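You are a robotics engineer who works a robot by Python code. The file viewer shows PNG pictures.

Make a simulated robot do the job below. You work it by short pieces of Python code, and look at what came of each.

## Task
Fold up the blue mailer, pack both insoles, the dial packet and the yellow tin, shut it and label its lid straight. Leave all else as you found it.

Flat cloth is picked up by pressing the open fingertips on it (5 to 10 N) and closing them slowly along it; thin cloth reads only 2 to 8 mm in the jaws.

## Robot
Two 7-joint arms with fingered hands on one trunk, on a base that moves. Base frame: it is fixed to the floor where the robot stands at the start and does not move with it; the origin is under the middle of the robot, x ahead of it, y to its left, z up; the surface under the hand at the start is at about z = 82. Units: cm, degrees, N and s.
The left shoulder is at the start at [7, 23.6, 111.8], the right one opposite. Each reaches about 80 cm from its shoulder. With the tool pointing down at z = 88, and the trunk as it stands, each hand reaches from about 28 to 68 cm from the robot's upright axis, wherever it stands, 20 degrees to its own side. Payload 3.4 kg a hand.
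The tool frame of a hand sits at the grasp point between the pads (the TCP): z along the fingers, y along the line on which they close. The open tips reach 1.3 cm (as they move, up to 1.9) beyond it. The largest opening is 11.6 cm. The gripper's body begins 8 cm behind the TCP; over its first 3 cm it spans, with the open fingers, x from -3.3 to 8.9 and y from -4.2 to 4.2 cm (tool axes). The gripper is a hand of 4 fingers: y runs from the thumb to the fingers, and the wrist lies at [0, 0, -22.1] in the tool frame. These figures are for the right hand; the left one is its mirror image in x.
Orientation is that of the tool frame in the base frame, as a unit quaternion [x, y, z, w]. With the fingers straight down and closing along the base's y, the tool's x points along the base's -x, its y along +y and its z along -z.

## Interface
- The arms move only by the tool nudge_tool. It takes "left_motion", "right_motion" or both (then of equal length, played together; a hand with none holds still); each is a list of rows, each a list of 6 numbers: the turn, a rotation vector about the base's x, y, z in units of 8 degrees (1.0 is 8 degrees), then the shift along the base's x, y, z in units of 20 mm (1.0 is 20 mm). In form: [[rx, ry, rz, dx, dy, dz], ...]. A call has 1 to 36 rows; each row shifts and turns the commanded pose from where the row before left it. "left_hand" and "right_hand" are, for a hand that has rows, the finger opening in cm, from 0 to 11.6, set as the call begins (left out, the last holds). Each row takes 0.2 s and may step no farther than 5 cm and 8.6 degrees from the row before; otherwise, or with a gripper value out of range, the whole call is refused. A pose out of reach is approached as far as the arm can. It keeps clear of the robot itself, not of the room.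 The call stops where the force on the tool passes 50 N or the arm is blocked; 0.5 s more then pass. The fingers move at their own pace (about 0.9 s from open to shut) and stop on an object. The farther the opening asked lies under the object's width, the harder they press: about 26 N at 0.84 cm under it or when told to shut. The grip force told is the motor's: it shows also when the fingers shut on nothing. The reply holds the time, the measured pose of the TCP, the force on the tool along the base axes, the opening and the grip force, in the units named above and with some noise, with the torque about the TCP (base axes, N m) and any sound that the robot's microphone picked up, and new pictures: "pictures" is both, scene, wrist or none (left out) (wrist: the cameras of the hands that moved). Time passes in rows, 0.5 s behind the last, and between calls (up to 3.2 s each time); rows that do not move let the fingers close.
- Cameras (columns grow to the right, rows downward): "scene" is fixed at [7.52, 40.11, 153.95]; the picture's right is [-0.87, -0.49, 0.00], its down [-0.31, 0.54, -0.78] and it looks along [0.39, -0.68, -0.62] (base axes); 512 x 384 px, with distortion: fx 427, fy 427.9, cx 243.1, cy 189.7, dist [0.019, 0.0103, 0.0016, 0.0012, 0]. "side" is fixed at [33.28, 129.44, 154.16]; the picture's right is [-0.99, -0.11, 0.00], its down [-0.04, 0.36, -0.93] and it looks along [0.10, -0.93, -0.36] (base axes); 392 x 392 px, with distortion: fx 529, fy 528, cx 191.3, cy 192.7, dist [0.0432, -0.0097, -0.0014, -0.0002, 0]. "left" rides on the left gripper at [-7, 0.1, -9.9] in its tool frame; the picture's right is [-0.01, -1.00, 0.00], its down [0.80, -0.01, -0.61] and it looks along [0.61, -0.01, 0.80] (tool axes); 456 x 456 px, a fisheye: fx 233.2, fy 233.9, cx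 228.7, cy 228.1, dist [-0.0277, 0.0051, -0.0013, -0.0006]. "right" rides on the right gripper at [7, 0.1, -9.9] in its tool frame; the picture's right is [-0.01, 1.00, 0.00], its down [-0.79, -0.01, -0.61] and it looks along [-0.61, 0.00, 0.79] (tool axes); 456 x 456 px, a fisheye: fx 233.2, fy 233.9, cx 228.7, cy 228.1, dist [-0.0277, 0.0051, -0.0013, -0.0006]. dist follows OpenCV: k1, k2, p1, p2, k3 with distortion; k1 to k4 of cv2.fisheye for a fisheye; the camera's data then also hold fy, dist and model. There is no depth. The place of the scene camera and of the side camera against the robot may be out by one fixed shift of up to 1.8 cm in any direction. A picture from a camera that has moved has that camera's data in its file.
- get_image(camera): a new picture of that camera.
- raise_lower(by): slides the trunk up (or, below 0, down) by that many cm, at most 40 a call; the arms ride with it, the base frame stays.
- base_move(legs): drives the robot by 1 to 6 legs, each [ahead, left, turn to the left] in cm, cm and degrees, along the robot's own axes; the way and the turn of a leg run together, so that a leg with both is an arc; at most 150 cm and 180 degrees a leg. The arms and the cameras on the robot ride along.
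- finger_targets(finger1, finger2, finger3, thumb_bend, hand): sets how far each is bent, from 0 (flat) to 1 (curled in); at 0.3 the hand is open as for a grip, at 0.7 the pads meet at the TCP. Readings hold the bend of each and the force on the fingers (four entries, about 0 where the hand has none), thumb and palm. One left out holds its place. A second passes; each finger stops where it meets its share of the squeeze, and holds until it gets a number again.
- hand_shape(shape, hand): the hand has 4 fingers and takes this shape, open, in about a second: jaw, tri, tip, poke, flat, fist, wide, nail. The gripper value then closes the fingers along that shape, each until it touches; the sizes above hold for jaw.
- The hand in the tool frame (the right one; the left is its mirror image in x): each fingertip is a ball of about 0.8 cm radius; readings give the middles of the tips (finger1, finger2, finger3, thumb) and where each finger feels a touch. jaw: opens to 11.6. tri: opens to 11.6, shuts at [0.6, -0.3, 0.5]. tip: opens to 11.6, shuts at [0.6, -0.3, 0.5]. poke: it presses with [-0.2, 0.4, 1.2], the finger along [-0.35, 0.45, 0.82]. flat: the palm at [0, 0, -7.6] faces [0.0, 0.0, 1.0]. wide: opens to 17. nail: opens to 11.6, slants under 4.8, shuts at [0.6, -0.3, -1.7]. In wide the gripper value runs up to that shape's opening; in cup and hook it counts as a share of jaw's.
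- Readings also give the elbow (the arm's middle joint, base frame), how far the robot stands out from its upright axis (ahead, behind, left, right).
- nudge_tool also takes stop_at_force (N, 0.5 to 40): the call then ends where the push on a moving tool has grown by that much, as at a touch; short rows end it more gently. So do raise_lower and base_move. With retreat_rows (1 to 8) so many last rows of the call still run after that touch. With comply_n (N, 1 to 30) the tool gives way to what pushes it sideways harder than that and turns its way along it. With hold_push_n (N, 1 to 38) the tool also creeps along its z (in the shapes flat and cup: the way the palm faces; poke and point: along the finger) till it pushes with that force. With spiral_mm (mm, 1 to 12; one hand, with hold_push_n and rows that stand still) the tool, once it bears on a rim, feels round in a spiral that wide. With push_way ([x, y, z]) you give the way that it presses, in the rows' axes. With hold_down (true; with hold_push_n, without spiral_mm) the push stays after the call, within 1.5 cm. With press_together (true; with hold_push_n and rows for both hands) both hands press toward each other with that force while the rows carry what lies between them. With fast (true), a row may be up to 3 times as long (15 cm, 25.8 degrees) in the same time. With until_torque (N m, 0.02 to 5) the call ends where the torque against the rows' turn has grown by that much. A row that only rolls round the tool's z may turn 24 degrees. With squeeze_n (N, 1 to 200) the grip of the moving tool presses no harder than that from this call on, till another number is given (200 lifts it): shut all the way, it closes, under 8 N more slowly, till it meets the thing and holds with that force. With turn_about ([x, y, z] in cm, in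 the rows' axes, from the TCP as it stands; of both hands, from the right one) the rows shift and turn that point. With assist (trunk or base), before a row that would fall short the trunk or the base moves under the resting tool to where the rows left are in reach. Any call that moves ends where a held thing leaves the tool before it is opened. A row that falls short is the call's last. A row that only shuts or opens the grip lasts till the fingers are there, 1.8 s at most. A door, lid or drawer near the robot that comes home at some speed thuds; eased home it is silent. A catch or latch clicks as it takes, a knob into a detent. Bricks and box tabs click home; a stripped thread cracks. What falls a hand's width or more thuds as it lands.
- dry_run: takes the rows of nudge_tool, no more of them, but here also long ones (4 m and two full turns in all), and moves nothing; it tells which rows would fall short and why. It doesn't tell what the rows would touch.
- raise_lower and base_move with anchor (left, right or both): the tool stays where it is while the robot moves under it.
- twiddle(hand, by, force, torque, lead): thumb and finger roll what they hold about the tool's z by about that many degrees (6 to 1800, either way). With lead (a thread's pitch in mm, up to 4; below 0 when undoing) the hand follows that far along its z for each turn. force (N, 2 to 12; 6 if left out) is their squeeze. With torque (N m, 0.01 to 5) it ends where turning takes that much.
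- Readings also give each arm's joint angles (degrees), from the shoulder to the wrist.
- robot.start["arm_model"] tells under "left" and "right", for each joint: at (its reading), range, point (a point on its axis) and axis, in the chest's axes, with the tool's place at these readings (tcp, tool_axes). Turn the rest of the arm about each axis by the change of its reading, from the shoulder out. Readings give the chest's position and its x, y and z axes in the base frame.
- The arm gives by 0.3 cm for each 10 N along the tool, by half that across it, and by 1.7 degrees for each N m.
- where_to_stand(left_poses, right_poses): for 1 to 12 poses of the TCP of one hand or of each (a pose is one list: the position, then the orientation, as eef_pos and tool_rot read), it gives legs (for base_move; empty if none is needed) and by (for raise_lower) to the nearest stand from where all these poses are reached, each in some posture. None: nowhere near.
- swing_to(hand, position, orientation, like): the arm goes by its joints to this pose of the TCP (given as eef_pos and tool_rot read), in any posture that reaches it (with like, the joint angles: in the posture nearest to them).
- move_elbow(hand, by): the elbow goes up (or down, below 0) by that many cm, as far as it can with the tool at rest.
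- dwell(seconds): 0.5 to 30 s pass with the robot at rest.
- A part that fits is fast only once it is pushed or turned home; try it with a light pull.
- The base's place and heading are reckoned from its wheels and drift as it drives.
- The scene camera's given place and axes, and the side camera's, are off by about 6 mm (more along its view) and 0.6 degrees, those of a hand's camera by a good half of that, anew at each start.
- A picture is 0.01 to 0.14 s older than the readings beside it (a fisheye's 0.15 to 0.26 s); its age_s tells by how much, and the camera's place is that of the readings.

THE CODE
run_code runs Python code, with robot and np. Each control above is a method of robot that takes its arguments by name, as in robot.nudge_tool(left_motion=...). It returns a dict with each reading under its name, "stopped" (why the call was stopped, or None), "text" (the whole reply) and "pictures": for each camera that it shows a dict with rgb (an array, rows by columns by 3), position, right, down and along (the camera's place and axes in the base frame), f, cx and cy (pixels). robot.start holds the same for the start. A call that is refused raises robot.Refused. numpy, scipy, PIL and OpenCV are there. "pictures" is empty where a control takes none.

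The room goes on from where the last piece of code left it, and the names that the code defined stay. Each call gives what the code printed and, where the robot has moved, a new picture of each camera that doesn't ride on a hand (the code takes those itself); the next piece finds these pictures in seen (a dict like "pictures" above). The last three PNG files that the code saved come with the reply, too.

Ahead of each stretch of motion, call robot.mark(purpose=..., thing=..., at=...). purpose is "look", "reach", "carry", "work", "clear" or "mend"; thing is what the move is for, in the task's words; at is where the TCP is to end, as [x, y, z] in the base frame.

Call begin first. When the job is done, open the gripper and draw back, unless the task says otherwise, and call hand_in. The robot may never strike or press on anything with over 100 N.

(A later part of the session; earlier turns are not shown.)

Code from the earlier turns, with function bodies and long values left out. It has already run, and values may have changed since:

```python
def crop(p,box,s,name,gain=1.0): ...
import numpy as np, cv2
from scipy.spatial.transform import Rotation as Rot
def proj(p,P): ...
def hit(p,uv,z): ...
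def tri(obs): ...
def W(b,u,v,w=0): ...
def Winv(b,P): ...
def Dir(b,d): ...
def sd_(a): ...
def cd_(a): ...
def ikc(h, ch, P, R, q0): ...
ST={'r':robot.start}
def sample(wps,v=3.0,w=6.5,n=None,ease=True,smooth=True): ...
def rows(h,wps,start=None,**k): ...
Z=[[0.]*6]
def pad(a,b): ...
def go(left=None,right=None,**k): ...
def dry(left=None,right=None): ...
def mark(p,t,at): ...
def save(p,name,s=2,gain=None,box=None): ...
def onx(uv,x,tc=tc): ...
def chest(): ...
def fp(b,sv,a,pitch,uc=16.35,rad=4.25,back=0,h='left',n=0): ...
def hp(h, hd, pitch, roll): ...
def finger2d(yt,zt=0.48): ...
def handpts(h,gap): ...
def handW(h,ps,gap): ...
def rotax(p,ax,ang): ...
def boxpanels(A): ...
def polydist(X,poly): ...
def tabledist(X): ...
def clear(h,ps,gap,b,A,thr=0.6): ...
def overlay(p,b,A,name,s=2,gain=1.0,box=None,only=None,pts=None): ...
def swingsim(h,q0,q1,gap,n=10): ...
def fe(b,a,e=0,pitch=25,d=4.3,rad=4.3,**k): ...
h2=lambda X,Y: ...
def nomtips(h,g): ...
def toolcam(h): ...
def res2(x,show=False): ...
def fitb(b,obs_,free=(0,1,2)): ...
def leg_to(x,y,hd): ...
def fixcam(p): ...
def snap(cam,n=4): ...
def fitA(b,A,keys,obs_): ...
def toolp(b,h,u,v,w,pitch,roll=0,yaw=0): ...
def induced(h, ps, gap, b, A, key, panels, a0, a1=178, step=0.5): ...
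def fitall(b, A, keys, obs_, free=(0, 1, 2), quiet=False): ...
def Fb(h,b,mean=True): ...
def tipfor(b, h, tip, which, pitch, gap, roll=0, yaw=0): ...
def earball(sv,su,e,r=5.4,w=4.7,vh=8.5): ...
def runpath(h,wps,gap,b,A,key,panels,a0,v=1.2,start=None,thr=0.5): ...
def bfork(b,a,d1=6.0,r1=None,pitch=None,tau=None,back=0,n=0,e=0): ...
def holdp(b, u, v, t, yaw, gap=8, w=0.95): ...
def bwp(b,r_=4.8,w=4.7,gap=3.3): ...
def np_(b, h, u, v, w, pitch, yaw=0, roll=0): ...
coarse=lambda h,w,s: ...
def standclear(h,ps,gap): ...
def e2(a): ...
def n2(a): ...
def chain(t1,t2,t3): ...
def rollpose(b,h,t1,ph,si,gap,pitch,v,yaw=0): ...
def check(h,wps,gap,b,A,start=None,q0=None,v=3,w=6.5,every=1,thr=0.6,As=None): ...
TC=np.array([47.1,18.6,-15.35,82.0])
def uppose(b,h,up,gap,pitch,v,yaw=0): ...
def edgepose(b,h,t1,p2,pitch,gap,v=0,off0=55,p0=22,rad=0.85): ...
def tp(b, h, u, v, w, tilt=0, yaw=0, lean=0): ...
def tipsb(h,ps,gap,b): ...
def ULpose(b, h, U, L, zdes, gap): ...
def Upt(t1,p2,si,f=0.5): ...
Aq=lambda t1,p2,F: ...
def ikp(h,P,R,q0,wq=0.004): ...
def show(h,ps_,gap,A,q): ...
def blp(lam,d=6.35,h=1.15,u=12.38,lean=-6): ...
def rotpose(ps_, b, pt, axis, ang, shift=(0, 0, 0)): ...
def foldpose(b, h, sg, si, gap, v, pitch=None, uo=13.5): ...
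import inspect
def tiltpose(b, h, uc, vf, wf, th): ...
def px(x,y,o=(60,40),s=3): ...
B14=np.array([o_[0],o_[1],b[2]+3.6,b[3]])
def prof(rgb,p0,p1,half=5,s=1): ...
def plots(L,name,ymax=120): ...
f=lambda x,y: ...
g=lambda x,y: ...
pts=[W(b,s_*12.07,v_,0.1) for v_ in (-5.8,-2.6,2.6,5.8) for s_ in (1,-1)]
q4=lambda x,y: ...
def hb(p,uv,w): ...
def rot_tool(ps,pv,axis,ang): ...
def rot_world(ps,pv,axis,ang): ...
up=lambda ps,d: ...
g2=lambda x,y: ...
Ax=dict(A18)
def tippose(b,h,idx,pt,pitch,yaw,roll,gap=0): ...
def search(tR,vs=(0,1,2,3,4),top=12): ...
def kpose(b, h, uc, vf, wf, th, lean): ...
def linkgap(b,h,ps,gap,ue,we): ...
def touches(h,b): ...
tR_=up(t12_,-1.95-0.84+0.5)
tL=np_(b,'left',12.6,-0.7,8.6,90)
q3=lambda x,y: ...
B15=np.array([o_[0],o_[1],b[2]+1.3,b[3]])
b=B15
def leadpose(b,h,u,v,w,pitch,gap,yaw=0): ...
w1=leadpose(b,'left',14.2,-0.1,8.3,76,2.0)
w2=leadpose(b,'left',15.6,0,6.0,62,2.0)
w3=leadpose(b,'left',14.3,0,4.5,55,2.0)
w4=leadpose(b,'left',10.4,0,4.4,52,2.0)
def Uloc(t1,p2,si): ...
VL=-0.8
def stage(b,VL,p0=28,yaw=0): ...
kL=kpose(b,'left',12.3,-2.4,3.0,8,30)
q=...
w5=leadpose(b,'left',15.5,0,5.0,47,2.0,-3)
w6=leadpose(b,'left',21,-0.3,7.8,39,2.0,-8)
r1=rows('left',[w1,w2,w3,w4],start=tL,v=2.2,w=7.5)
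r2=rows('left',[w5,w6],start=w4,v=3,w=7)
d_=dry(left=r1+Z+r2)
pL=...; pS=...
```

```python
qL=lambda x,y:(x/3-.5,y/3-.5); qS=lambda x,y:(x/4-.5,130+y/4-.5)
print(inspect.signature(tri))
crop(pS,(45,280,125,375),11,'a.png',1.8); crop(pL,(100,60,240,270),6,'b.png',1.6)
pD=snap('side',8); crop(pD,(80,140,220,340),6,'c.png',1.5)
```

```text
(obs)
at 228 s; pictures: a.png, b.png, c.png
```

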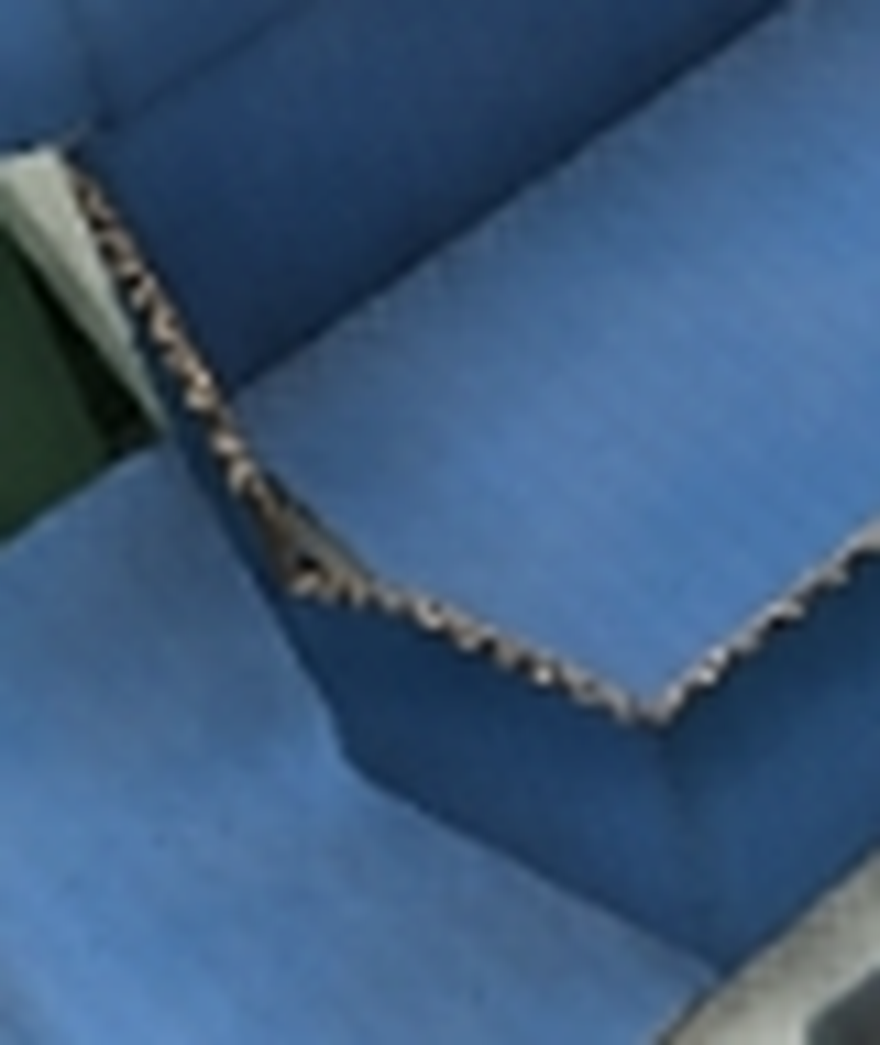

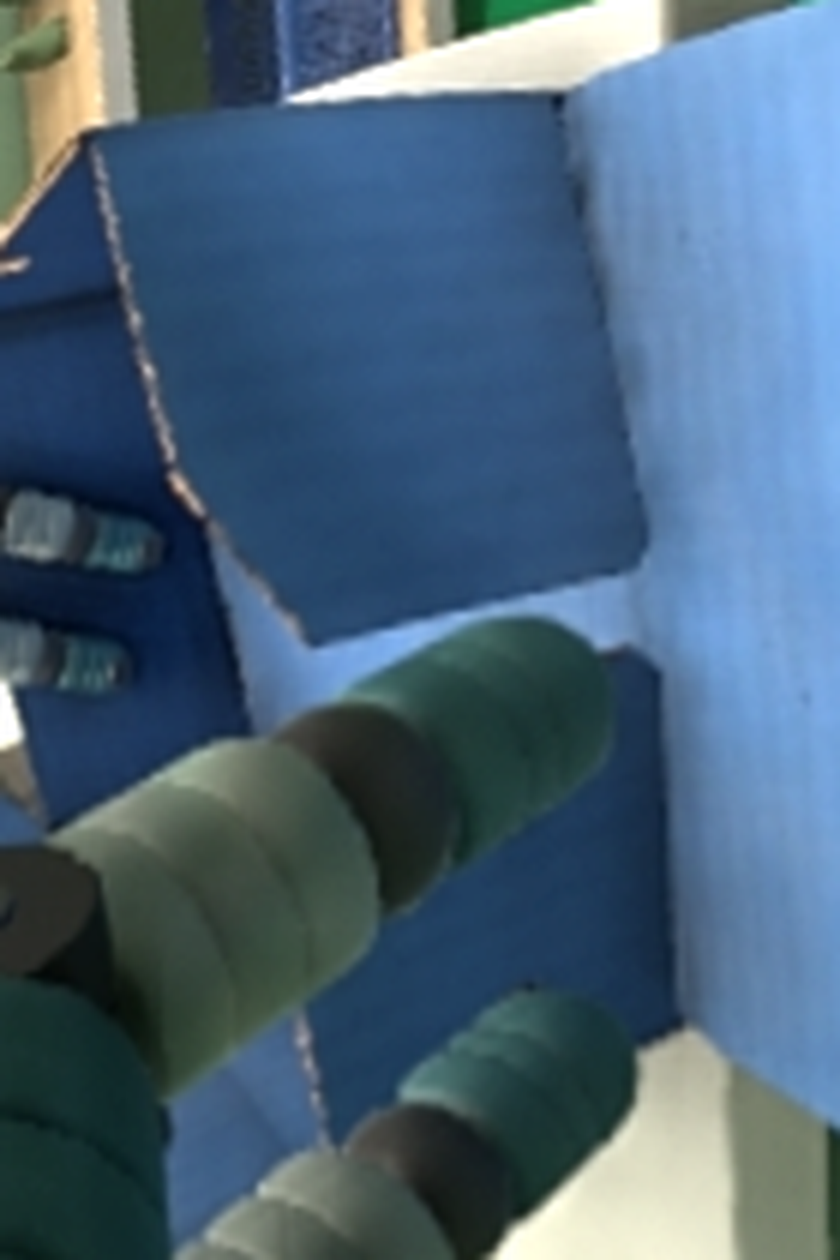

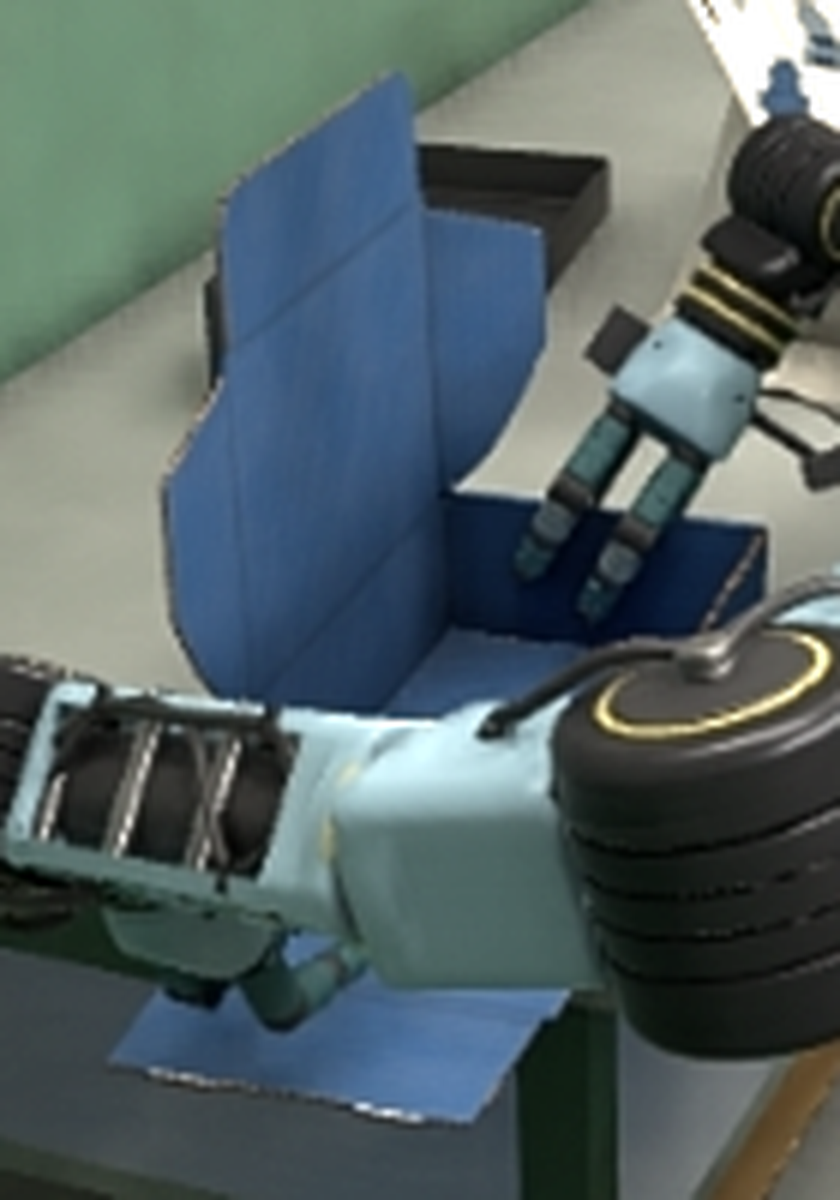

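```python
qL=lambda x,y:(100+x/6-.5,60+y/6-.5); qS=lambda x,y:(45+x/11-.5,280+y/11-.5)
def T3(*obs):
    o=tri(list(obs)); 
    X=o[0] if isinstance(o,tuple) else o
    return Winv(b,X).round(2),[np.round(proj(p,X[None])[0]-np.array(uv),1).tolist() for p,uv in obs]
for nm,a,c in (('FL root top',(93,137),(655,717)),('FL root bottom',(565,95),(722,978)),('FL tip top',(311,645),(290,592)),('FL tip bottom',(645,560),(358,772)),('BL root bottom',(688,1027),(168,440))):
    print(nm,T3((pL,qL(*a)),(pS,qS(*c))))
print('table corner',hb(pL,qL(662,-5) if False else (630/3-.5,174/3-.5),-0.13), 'BL tip bottom',hb(pL,qL(655,660),0.35),hb(pL,qL(655,660),0.8),'FL',hb(pL,qL(645,560),0.35),hb(pL,qL(645,560),0.8))
```

```text
FL root top (array([12.46, -8.74,  7.96]), [[-1.1, 1.9], [0.3, 1.0]])
FL root bottom (array([12.75, -8.54,  1.06]), [[-0.5, 0.6], [0.1, 0.5]])
FL tip top (array([14.57, -1.7 ,  6.76]), [[-0.5, 1.2], [0.3, 0.5]])
FL tip bottom (array([14.66, -1.58,  1.79]), [[-0.5, 0.9], [0.2, 0.5]])
BL root bottom (array([13.19,  7.01,  1.12]), [[-0.3, 1.2], [0.5, 0.5]])
table corner [ 13.75 -10.11  -0.13] BL tip bottom [12.48  0.58  0.35] [13.18  0.34  0.8 ] FL [12.53 -1.11  0.35] [13.23 -1.28  0.8 ]
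at 228 s; pictures: none, as the robot has not moved
```

```python
o_=W(B14,-0.1,-0.42,0); B16=np.array([o_[0],o_[1],B14[2]+1.9,B14[3]]); b=B16
Ax.update(F=87,B=88,eFL=76,eBL=77)
G=9.6
wa=np_(b,'left',21.0,0,8.6,50,-4,35); wb=np_(b,'left',18.0,0,5.8,63,0,82); wc=np_(b,'left',15.3,0,4.4,65,0,90); wd=np_(b,'left',8.6,0,4.3,66,0,90)
r1,q=check('left',[wa,wb,wc,wd],G,b,Ax,start=w6,v=2.6,w=8.2)
print(tipsb('left',wd,G,b).round(2))
we=np_(b,'left',17.5,0,4.6,63,0,90); wf=np_(b,'left',22.5,0,6.0,54,-3,68)
r2,q=check('left',[we,wf],G,b,Ax,start=wd,q0=q,v=3.2,w=8.2)
vax=Dir(b,np.array([0,1.,0])); piv=W(b,-12.7,0,0)
Rr=Rot.from_rotvec(-np.radians(3.5)*vax).as_matrix(); tR2=(piv+Rr@(tR_[0]-piv),Rr@tR_[1])
print(Winv(b,tR_[0]).round(2),Winv(b,tR2[0]).round(2),Winv(b,piv+Rr@(W(b,12,0,0)-piv)).round(2))
rR=rows('right',[tR2],start=tR_,n=3,ease=False)
dry(left=r1+Z+r2,right=rR)
```

```text
[22.5  0.4  6.7] [] oth 26.8 q [ 47.  89. -62. 104. 139. -67. -91.] e 0.0 0.0 elb [ 50. -25.  29.]
[22.4  0.3  7.1] [] oth 26.7 q [ 47.  90. -62. 106. 138. -66. -85.] e 0.0 0.0 elb [ 50. -25.  29.]
[22.2  0.2  7.8] [] oth 26.6 q [ 48.  92. -61. 108. 136. -65. -74.] e 0.0 0.0 elb [ 50. -25.  29.]
[22.   0.2  8.4] [] oth 26.2 q [ 48.  92. -60. 111. 133. -64. -63.] e 0.0 0.0 elb [ 50. -26.  30.]
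[21.7  0.1  8.8] [] oth 25.7 q [ 49.  93. -58. 113. 130. -64. -51.] e 0.0 0.0 elb [ 50. -26.  30.]
[21.4  0.   9. ] [] oth 25.3 q [ 49.  92. -57. 114. 127. -65. -39.] e 0.0 0.0 elb [ 50. -25.  30.]
[21.1 -0.   8.9] [] oth 25.0 q [ 50.  92. -57. 116. 124. -64. -28.] e 0.0 0.0 elb [ 50. -25.  30.]
[20.8 -0.   8.7] [] oth 24.7 q [ 50.  92. -56. 118. 120. -64. -17.] e 0.0 0.0 elb [ 50. -25.  30.]
[20.4 -0.   8.3] [] oth 24.6 q [ 50.  91. -56. 119. 117. -64.  -6.] e 0.0 0.0 elb [ 50. -25.  30.]
[19.9 -0.   7.8] [] oth 24.5 q [ 50.  89. -56. 120. 113. -64.   5.] e 0.0 0.0 elb [ 50. -25.  29.]
[19.4 -0.   7.2] [] oth 24.4 q [ 50.  88. -56. 121. 109. -65.  17.] e 0.0 0.0 elb [ 50. -24.  29.]
[18.7 -0.   6.6] [] oth 24.4 q [ 51.  85. -56. 121. 105. -67.  28.] e 0.0 0.0 elb [ 49. -23.  28.]
[17.6 -0.   5.8] [] oth 24.0 q [ 52.  82. -57. 122. 101. -68.  40.] e 0.0 0.0 elb [ 49. -22.  27.]
[15.3 -0.   4.8] ['eFL:tip -0.56', 'eBL:tip -0.49'] oth 22.0 q [ 52.  76. -59. 122.  95. -70.  52.] e 0.0 0.0 elb [ 48. -20.  25.]
[12.7 -0.   4.8] ['eFL:dist 0.26', 'eBL:dist 0.23'] oth 19.4 q [ 54.  71. -60. 122.  92. -72.  57.] e 0.0 0.0 elb [ 46. -18.  24.]
[10.1 -0.   4.7] ['eFL:dist -0.87', 'eBL:dist -0.94'] oth 16.9 q [ 55.  65. -61. 121.  88. -73.  61.] e 0.0 0.0 elb [ 45. -16.  23.]
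[ 8.8 -0.   4.7] ['eFL:prox -0.11', 'eBL:prox -0.13'] oth 15.6 q [ 56.  63. -61. 120.  87. -74.  64.] e 0.0 0.0 elb [ 44. -16.  23.]
[[ 6.86  5.6   5.07]
 [10.34  5.6   3.53]
 [10.34 -5.6   3.53]
 [ 6.86 -5.6   5.07]]
[ 8.8 -0.   4.7] ['eFL:prox -0.11', 'eBL:prox -0.13'] oth 15.6 q [ 56.  63. -61. 120.  87. -74.  64.] e 0.0 0.0 elb [ 44. -16.  23.]
[10.4 -0.   4.7] ['eFL:dist -0.84', 'eBL:dist -0.90'] oth 17.2 q [ 55.  66. -61. 121.  89. -73.  61.] e 0.0 0.0 elb [ 45. -17.  23.]
[13.6 -0.   4.8] ['eFL:dist -0.55', 'eBL:dist -0.59'] oth 20.3 q [ 53.  73. -59. 122.  94. -70.  54.] e 0.0 0.0 elb [ 47. -19.  25.]
[16.8 -0.   5. ] [] oth 23.4 q [ 52.  80. -59. 121.  99. -67.  47.] e 0.0 0.0 elb [ 49. -21.  26.]
[19.   0.   5.2] [] oth 25.4 q [ 50.  85. -59. 120. 105. -65.  34.] e 0.0 0.0 elb [ 49. -23.  28.]
[20.7  0.   5.6] [] oth 26.4 q [ 50.  89. -59. 118. 112. -63.  20.] e 0.0 0.0 elb [ 50. -24.  29.]
[22.1  0.   6.1] [] oth 27.3 q [ 49.  91. -60. 116. 118. -63.   5.] e 0.0 0.0 elb [ 50. -25.  30.]
[22.8  0.   6.4] [] oth 27.7 q [ 49.  92. -60. 115. 121. -64.  -2.] e 0.0 0.0 elb [ 50. -26.  30.]
[-12.24   1.79   2.63] [-12.08   1.79   2.59] [11.95  0.   -1.51]
dry [24, 24] every row is in reach
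left fingertips at the last pose, as now bent (base frame): [[58.5, 22.9, 89.5], [60.5, 25.3, 87.4], [57.5, 27.2, 86.6], [55.5, 24.9, 88.7]]
right fingertips at the last pose, as now bent (base frame): [[52.1, -7.8, 83.9], [55.4, -8.3, 85.7], [55.3, -10.2, 85.3], [52.1, -9.8, 83.5]]
at 228 s; pictures: scene, side
```

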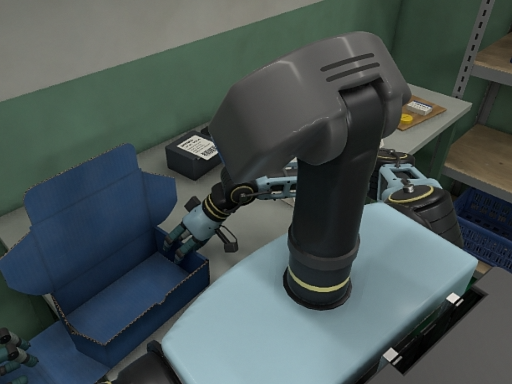

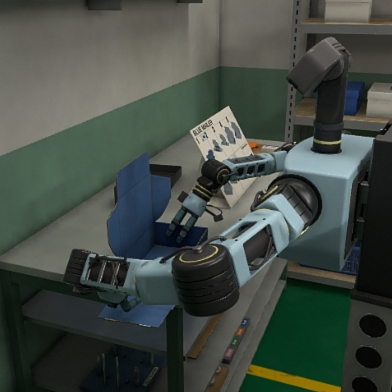

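```python
mark('work','blue mailer, left ears',wd[0])
r=go(left=r1+Z*2+r2,right=rR,left_hand=G)
pL=snap('left',8); pS=snap('scene',8)
Ax.update(eFL=90,eBL=90)
overlay(pL,b,Ax,'a.png',3,1.3,(20,0,440,380),only=('F','B','eFL','eBL','base','oL','sL','iL','wL'),pts=pts)
overlay(pS,b,Ax,'b.png',4,1.4,(0,130,260,384),only=('F','B','base','lid','eFL','eBL','oL','wL'))
```

```text
t 233.9 stopped: None
  | left joints allow a turn about the tool's z of: [170.0, -170.0]
  | right joints allow a turn about the tool's z of: [80.0, -350.0]
  | stops so far: 1
  left P [58.16, 25.2, 88.5] F [0.8, -1.0, 0.4] T [-0.02, 0.01, -0.01] gap 9.67 grip 0.0 ff [0.0, 0.0, 0.0, 0.0, 0.0, 0.0] q [46.7, 93.0, -57.8, 115.2, 121.6, -63.5, -2.5]
  right P [53.64, -9.75, 85.77] F [1.9, -8.0, 24.9] T [-0.08, 0.24, -0.2] gap 1.15 grip 26.1 ff [29.1, 23.8, 28.8, 0.0, 27.0, 0.1] q [58.8, 48.1, -71.5, 117.5, -118.3, 58.5, 140.0]
    right_touch [[1.72, 0.91, 0.17], [-1.83, 0.96, 0.29], [-1.81, -0.13, 0.17], [1.75, -0.23, 0.3]]
at 234 s; pictures: scene, side, a.png, b.png
```

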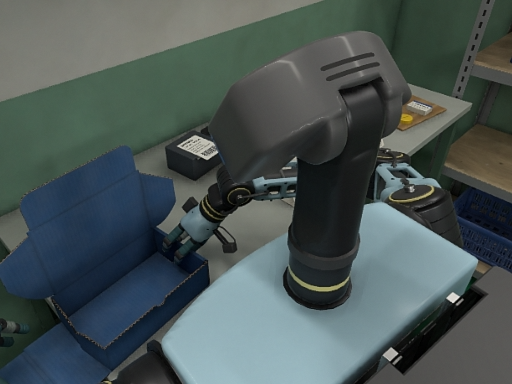

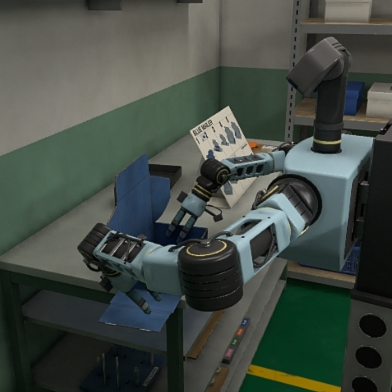

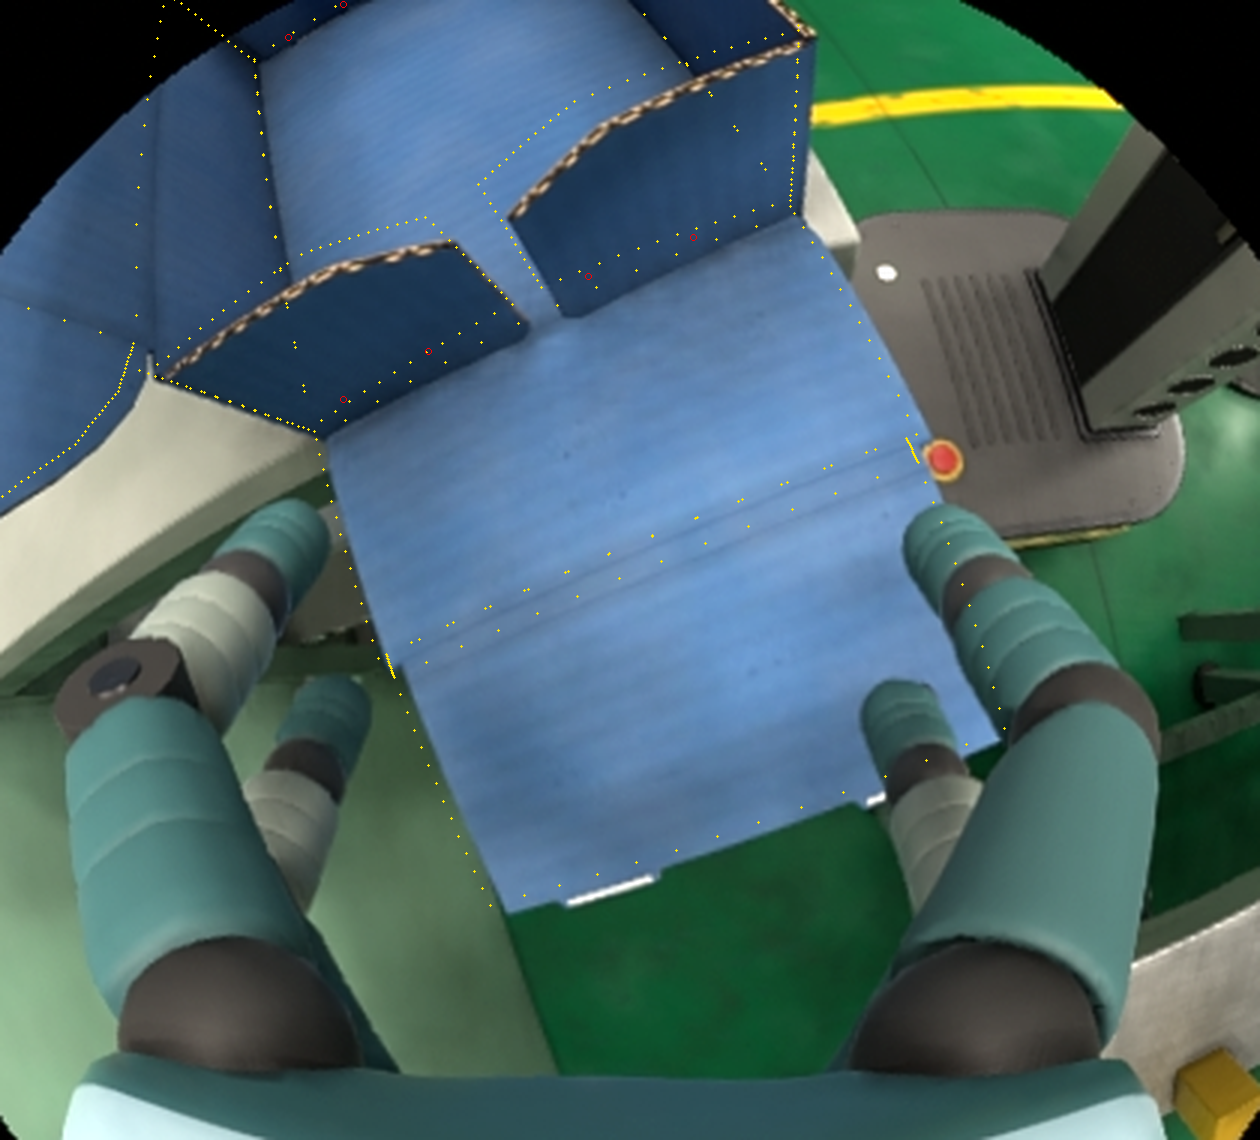

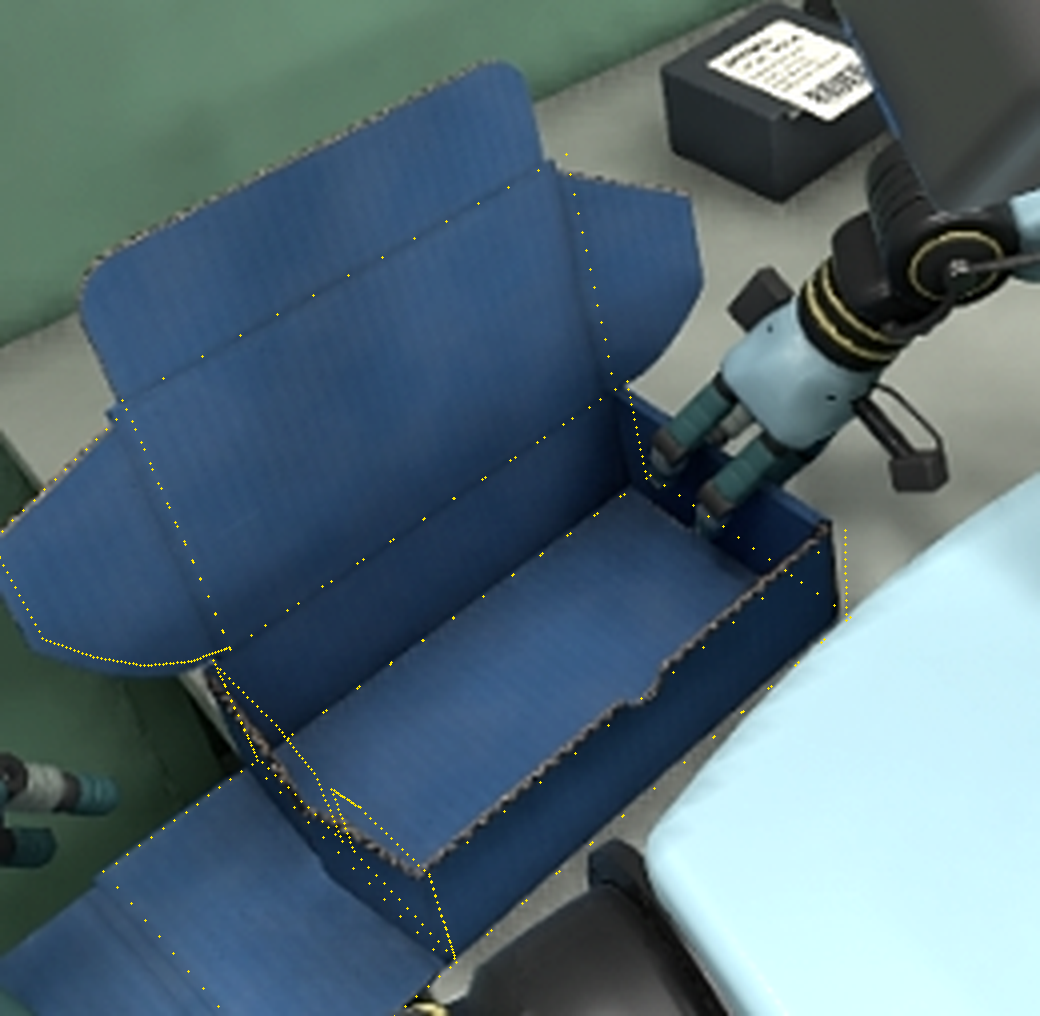

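```python
q5=lambda x,y:(20+x/3-.5,y/3-.5)
for nm,pp,w in (('flap root B',(328,440),.1),('flap root F',(803,215),.1),('outer corner B',(397,670),.1),('outer corner F',(926,438),.1),('inner corner B',(509,913),.1),('inner corner F',(1000,740),.1),('BL tip bottom',(529,327),.45),('FL tip bottom',(572,317),.45),('BL tip top',(456,243),5.5),('FL tip top',(511,218),5.5),('B top',(152,376),7.35),('F top',(815,37),7.2),('BR inner',(260,62),0.1)):
    print(nm,hb(pL,q5(*pp),w))
```

```text
flap root B [12.98  7.52  0.1 ]
flap root F [12.84 -8.16  0.1 ]
outer corner B [20.66  7.47  0.1 ]
outer corner F [20.28 -8.16  0.1 ]
inner corner B [28.2   6.87  0.1 ]
inner corner F [28.06 -7.16  0.1 ]
BL tip bottom [13.19  0.31  0.45]
FL tip bottom [13.51 -0.9   0.45]
BL tip top [13.38  0.26  5.5 ]
FL tip top [13.47 -1.04  5.5 ]
B top [12.86  7.79  7.35]
F top [12.87 -8.47  7.2 ]
BR inner [-11.68   7.62   0.1 ]
at 234 s; pictures: none, as the robot has not moved
```

```python
o_=W(B16,0.27,-0.2,0); B17=np.array([o_[0],o_[1],B16[2]+0.4,B16[3]]); b=B17
Ax.update(F=89,B=88,eFL=86,eBL=87,oL=0,sL=0,iL=0)
VL=-0.8
U=lambda up_,p,y=0:uppose(b,'left',up_,G,p,VL,y)
wg=np_(b,'left',28.5,-0.2,5.6,46,-5,40); wh=np_(b,'left',32.6,-0.6,1.6,36,-6,12)
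under=[wg,wh,U((17.4,-0.4),30,-5),U((15.9,-2.4),28,-4),U((13.2,-2.5),28,-3)]
r1,q=check('left',under,G,b,Ax,start=wf,v=3,w=8.2,thr=0.9)
rise=[U(Uloc(5,4,5)+[0,-0.5],28,-2),U(Uloc(25,16,5),28,-1),U(Uloc(47,20,5),28),U(Uloc(68,22,5),30)]
print('all')
allw=under+rise
rr,q=check('left',allw,G,b,dict(Ax,oL=68,sL=11,iL=11),start=wf,v=2.6,w=8.2,every=3)
dry(left=rr)
```

```text
[22.5  0.4  6.4] [] oth 27.3 q [ 47.  92. -58. 115. 121. -63.  -2.] e 0.0 0.0 elb [ 50. -25.  30.]
[23.5  0.3  6.4] [] oth 28.0 q [ 47.  94. -59. 114. 124. -63.  -9.] e 0.0 0.0 elb [ 50. -26.  30.]
[25.2  0.1  6.3] [] oth 29.5 q [ 47.  96. -61. 111. 129. -63. -23.] e 0.0 0.0 elb [ 51. -26.  31.]
[26.9  0.   6.2] [] oth 30.9 q [ 47.  98. -63. 108. 133. -65. -37.] e 0.0 0.0 elb [ 51. -27.  31.]
[28.4 -0.1  6. ] [] oth 32.2 q [ 47.  98. -65. 105. 137. -67. -50.] e 0.0 0.0 elb [ 51. -27.  31.]
[29.7 -0.3  5.7] [] oth 33.6 q [ 51.  98. -70. 102. 140. -69. -62.] e 0.0 0.0 elb [ 51. -27.  31.]
[31.1 -0.4  4.8] [] oth 35.1 q [ 61.  97. -82.  98. 143. -71. -74.] e 0.0 0.0 elb [ 51. -27.  30.]
[32.3 -0.5  3.6] [] oth 36.4 q [ 73.  96. -97.  93. 145. -73. -86.] e 0.0 0.0 elb [ 51. -27.  29.]
[32.9 -0.6  2.1] [] oth 37.4 q [  87.   94. -113.   88.  147.  -75.  -98.] e 0.0 0.0 elb [ 51. -26.  29.]
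[33.2 -0.6 -0.5] [] oth 38.0 q [  84.   90. -117.   83.  154.  -74. -112.] e 0.0 0.0 elb [ 50. -25.  28.]
[33.3 -0.7 -3.3] [] oth 38.6 q [  43.   86.  -81.   77.  158.  -75. -122.] e 0.0 0.0 elb [ 49. -23.  26.]
[32.8 -0.8 -6.1] [] oth 38.7 q [  -1.   74.  -27.   71.  144.  -80. -120.] e 0.0 0.0 elb [ 49. -25.  21.]
[30.3 -0.8 -7.2] ['iL:dist 0.81'] oth 36.7 q [  -5.   69.  -20.   74.  140.  -78. -117.] e 0.0 0.0 elb [ 48. -26.  19.]
[28.9 -0.8 -7.2] ['iL:dist 0.03'] oth 35.3 q [  -7.   69.  -19.   77.  139.  -75. -115.] e 0.0 0.0 elb [ 48. -26.  19.]
all
[22.5  0.4  6.4] [] oth 27.3 q [ 47.  92. -58. 115. 121. -63.  -2.] e 0.0 0.0 elb [ 50. -25.  30.]
[26.9 -0.   6.2] [] oth 30.9 q [ 47.  98. -63. 108. 134. -65. -37.] e 0.0 0.0 elb [ 51. -27.  31.]
[31.2 -0.4  4.7] [] oth 35.3 q [ 62.  97. -83.  97. 143. -71. -75.] e 0.0 0.0 elb [ 51. -27.  30.]
[33.2 -0.6 -0.5] [] oth 38.0 q [  84.   90. -117.   83.  154.  -74. -112.] e 0.0 0.0 elb [ 50. -25.  28.]
[31.3 -0.8 -7.1] [] oth 37.6 q [  -4.   69.  -21.   71.  140.  -80. -118.] e 0.0 0.0 elb [ 48. -26.  19.]
[28.6 -0.8 -2. ] [] oth 34.0 q [ -24.   72.    2.   88.  139.  -74. -108.] e 0.0 0.0 elb [ 49. -28.  21.]
[25.  -0.8  4.6] [] oth 30.3 q [-38.  71.  24. 102. 136. -71. -93.] e 0.0 0.0 elb [ 50. -30.  22.]
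[19.7 -0.8  8. ] ['iL:tip 0.00'] oth 25.1 q [-38.  75.  26. 113. 133. -63. -82.] e 0.0 0.0 elb [ 50. -29.  23.]
dry [21] every row is in reach
left fingertips at the last pose, as now bent (base frame): [[54.0, 19.8, 94.6], [57.7, 19.2, 94.6], [58.8, 24.8, 85.0], [55.1, 25.4, 85.0]]
at 234 s; pictures: scene, side
```

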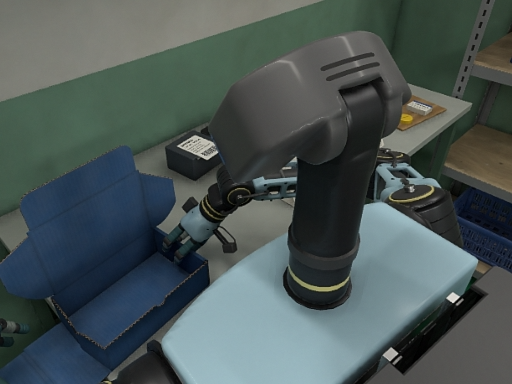

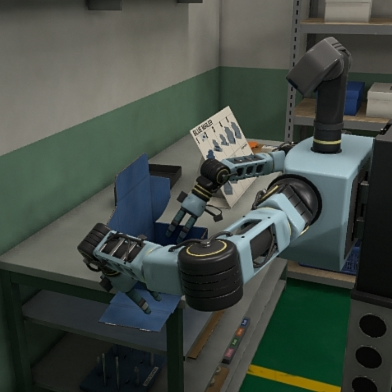

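```python
for nm,pp in (('yellow',q5(1215,1085)),('conv edge a',q5(1260,930)),('conv edge b',q5(1135,965)),('conv edge c',q5(1115,1050))):
    print(nm,[Winv(b,hit(pL,pp,z)).round(0).tolist() for z in (82,78,74,70,60)])
Pi,Ri=sample([wf]+allw,v=2.6,w=8.2); lo=[]
for P_,R_ in zip(Pi,Ri):
    X,r_,N=handW('left',(P_,R_.as_matrix()),G); Xb=Winv(b,X); lo+=[(Xb[i,0]+r_[i],Xb[i,2]-r_[i],N[i]) for i in range(len(X))]
for u0 in (36,40,44,48,52,56): print(u0,min([(round(w_,1),n_) for u_,w_,n_ in lo if u_>u0] or [None]))
save(pL,'a.png',2,1.3)
```

```text
yellow [[43.0, -13.0, -0.0], [48.0, -15.0, -4.0], [52.0, -17.0, -8.0], [57.0, -20.0, -12.0], [68.0, -26.0, -22.0]]
conv edge a [[38.0, -15.0, -0.0], [41.0, -17.0, -4.0], [44.0, -20.0, -8.0], [47.0, -23.0, -12.0], [55.0, -30.0, -22.0]]
conv edge b [[36.0, -9.0, -0.0], [39.0, -11.0, -4.0], [42.0, -13.0, -8.0], [45.0, -15.0, -12.0], [52.0, -19.0, -22.0]]
conv edge c [[39.0, -9.0, -0.0], [43.0, -10.0, -4.0], [46.0, -11.0, -8.0], [50.0, -13.0, -12.0], [59.0, -17.0, -22.0]]
36 (np.float64(-12.3), 'dist')
40 (np.float64(-9.7), 'prox')
44 (np.float64(-4.4), 'body')
48 (np.float64(-2.5), 'neck')
52 (np.float64(-2.3), 'wrist')
56 (np.float64(-2.3), 'wrist')
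at 234 s; pictures: a.png
```

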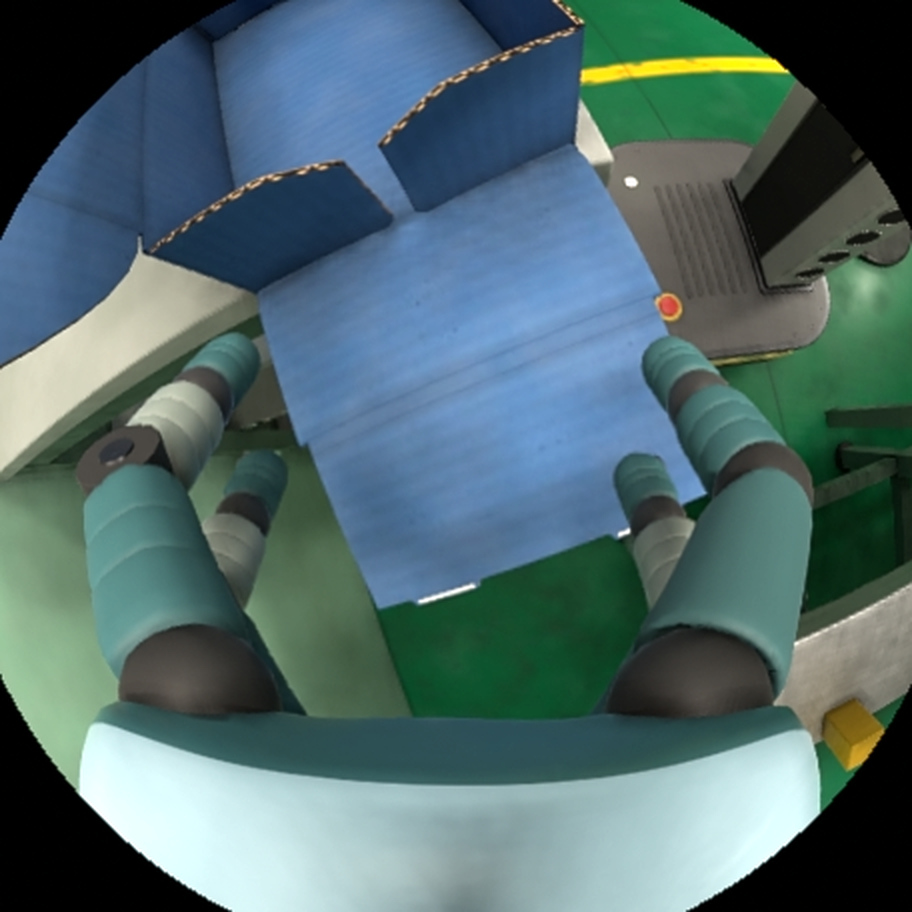

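```python
mark('work','blue mailer, left side wall',rise[-1][0])
r=go(left=rr)
print(touches('left',b))
pL=snap('left',6); pS=snap('scene',8)
A_=dict(Ax,oL=68,sL=11,iL=11,eFL=90,eBL=90)
overlay(pL,b,A_,'a.png',2,1.3,None,only=('F','B','base','oL','sL','iL','wL'))
overlay(pS,b,A_,'b.png',4,1.4,(0,130,260,384),only=('F','B','base','oL','sL','iL','wL'))
```

```text
t 238.7 stopped: None
  | left joints allow a turn about the tool's z of: [70.0, -270.0]
  | stops so far: 1
  left P [56.52, 22.71, 90.08] F [0.0, 0.4, -0.9] T [-0.04, -0.02, 0.0] gap 9.65 grip 0.1 ff [0.1, 0.9, 0.0, 0.0, 0.0, 0.0] q [48.8, 97.1, -71.2, 114.1, 152.8, -53.3, -96.4]
    left_touch [None, [2.38, 6.3, 1.08], None, None]
  right P [53.63, -9.76, 85.74] F [1.5, -7.7, 24.0] T [-0.08, 0.14, -0.17] gap 1.15 grip 26.0 ff [27.5, 23.9, 29.3, 0.0, 26.8, 0.0] q [58.7, 48.2, -71.4, 117.6, -118.3, 58.3, 139.9]
    right_touch [[1.76, 0.89, 0.22], [-1.87, 0.95, 0.26], [-1.9, -0.16, 0.3], [1.81, -0.15, 0.29]]
[(1, [15.67, 1.56, 12.85], [-0.91, 0.49, 0.2])]
at 239 s; pictures: scene, side, a.png, b.png
```

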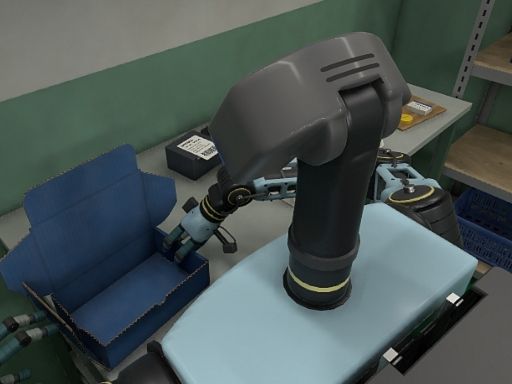

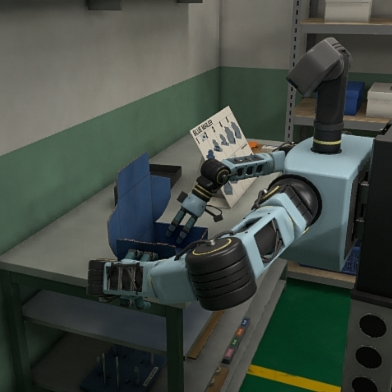

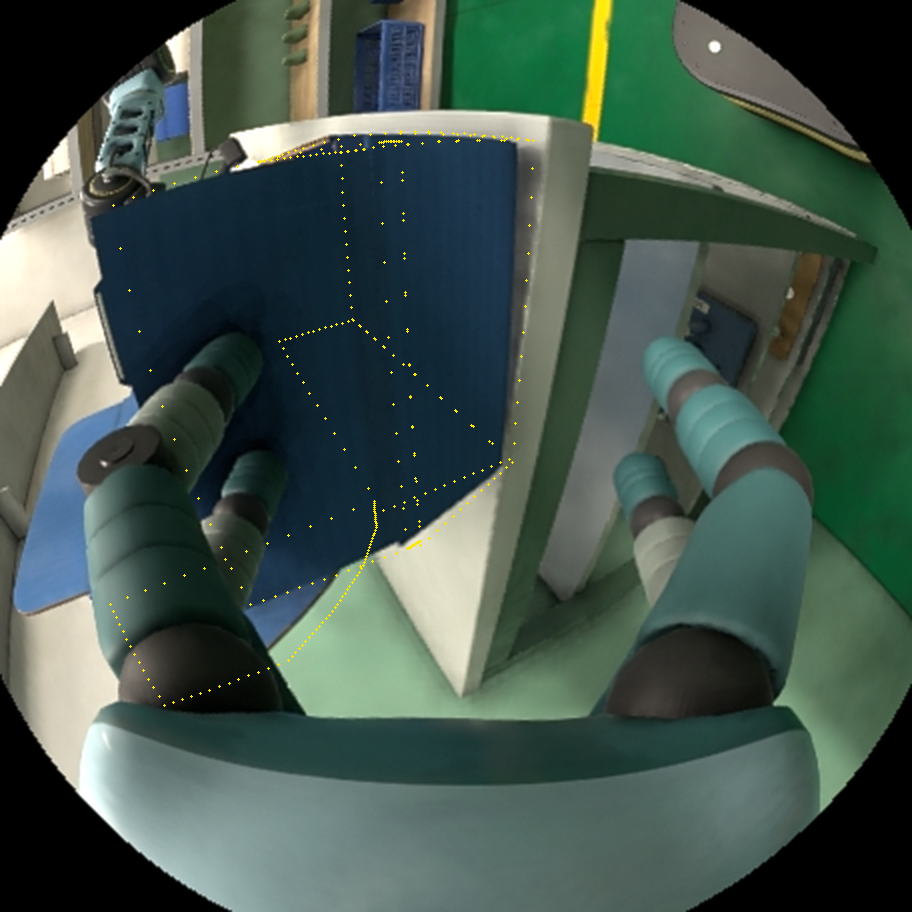

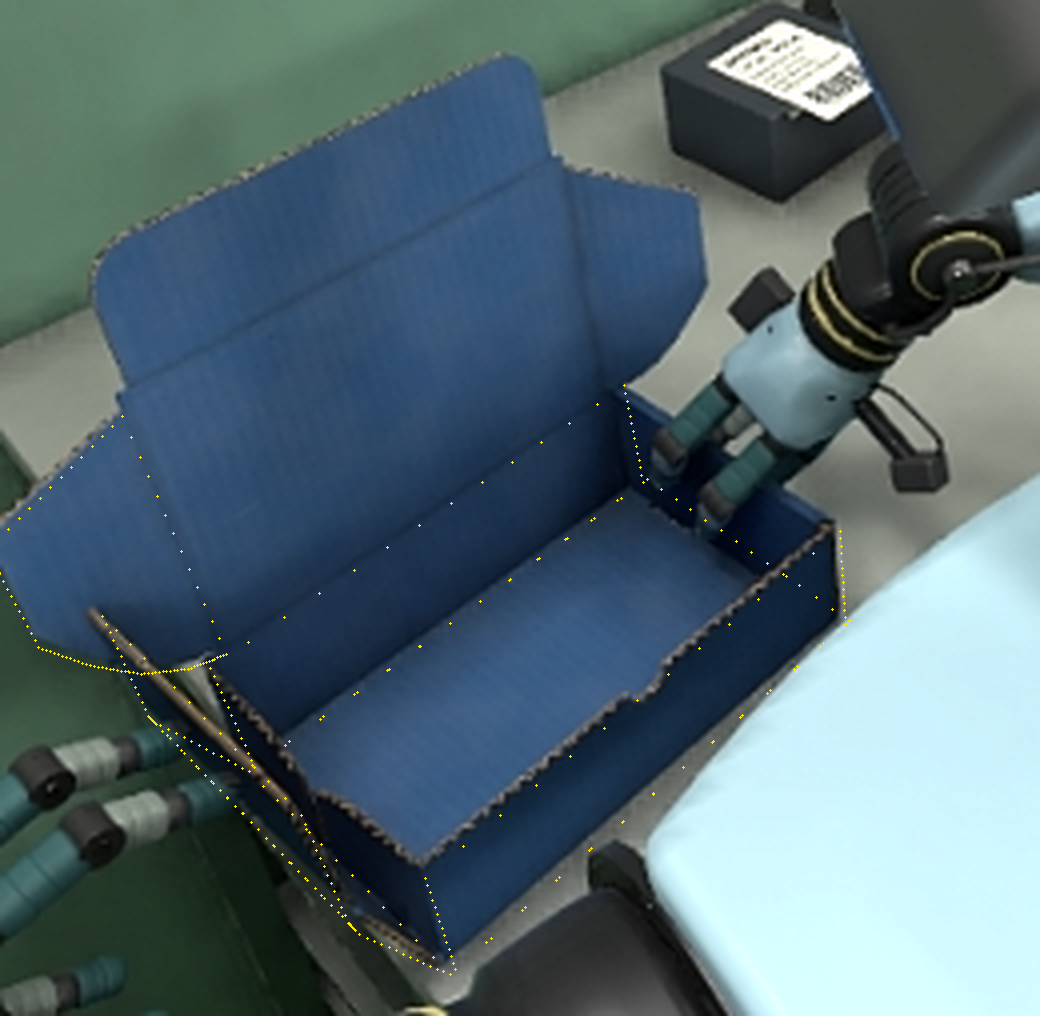

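```python
curl=[U(Uloc(90.5,22,4.9),34),U(Uloc(91,45,4.6),40),U(Uloc(91,68,4.5),45),U(Uloc(91,90,4.7),50)]
A_=dict(Ax,oL=90,sL=45,iL=45,eFL=90,eBL=90)
rr,q=check('left',curl,G,b,A_,start=rise[-1],v=2.0,w=6,every=2)
print(tipsb('left',curl[-1],G,b).round(2))
d_=dry(left=rr)
if 'every row' in d_['text']:
    mark('work','blue mailer, left side wall',curl[-1][0])
    r=go(left=rr)
    print(touches('left',b))
    pL=snap('left',6); pS=snap('scene',8)
    overlay(pL,b,A_,'a.png',3,1.6,(0,0,400,380),only=('F','base','oL','sL','iL'))
    overlay(pS,b,A_,'b.png',4,1.4,(0,130,260,384),only=('F','B','base','oL','sL','iL','wL'))
```

```text
[19.7 -0.8  8. ] [] oth 25.1 q [ 74.  96. -95. 113. 149. -55. -93.] e 0.0 0.0 elb [ 51. -27.  29.]
[17.2 -0.8  8.5] [] oth 22.6 q [  98.   94. -116.  117.  142.  -53.  -85.] e 0.0 0.0 elb [ 51. -26.  28.]
[14.1 -0.8  8.4] [] oth 19.0 q [ 100.   90. -115.  121.  133.  -48.  -72.] e 0.0 0.0 elb [ 50. -24.  29.]
[12.2 -0.8  6.2] [] oth 16.1 q [ 101.   83. -116.  123.  118.  -47.  -55.] e 0.0 0.0 elb [ 49. -21.  30.]
[11.9 -0.8  5.5] ['iL:tip -0.09'] oth 15.6 q [ 102.   81. -116.  123.  114.  -47.  -51.] e 0.0 0.0 elb [ 48. -20.  30.]
[[ 7.3  -2.7   8.75]
 [ 7.3   1.1   8.75]
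 [15.88  1.1   1.55]
 [15.88 -2.7   1.55]]
dry [7] every row is in reach
left fingertips at the last pose, as now bent (base frame): [[52.4, 10.8, 90.8], [56.1, 10.2, 90.8], [57.7, 18.7, 83.6], [54.0, 19.3, 83.6]]
t 240.7 stopped: None
  | left joints allow a turn about the tool's z of: [120.0, -220.0]
  | stops so far: 1
  left P [54.99, 15.07, 87.77] F [0.1, 1.6, 1.3] T [-0.12, 0.02, 0.01] gap 9.66 grip 0.1 ff [1.1, 1.0, 0.0, 0.0, 0.0, 0.0] q [52.1, 81.9, -64.0, 124.3, 107.8, -53.4, -47.8]
    left_touch [[-1.88, 5.35, 0.99], [1.84, 5.31, 1.04], None, None]
  right P [53.74, -9.69, 85.64] F [2.2, -5.4, 24.4] T [-0.22, 0.18, -0.17] gap 1.15 grip 26.2 ff [28.5, 25.2, 28.0, 0.1, 28.5, 0.1] q [58.9, 48.0, -71.5, 117.5, -118.5, 58.7, 140.0]
    right_touch [[1.72, 0.89, 0.19], [-1.88, 0.86, 0.34], [-1.77, -0.04, 0.14], [1.79, -0.23, 0.37]]
[(0, [7.27, -2.86, 8.29], [-0.27, 0.01, -0.57]), (1, [7.25, 0.86, 8.22], [-0.16, -0.06, -0.76])]
at 241 s; pictures: scene, side, a.png, b.png
```

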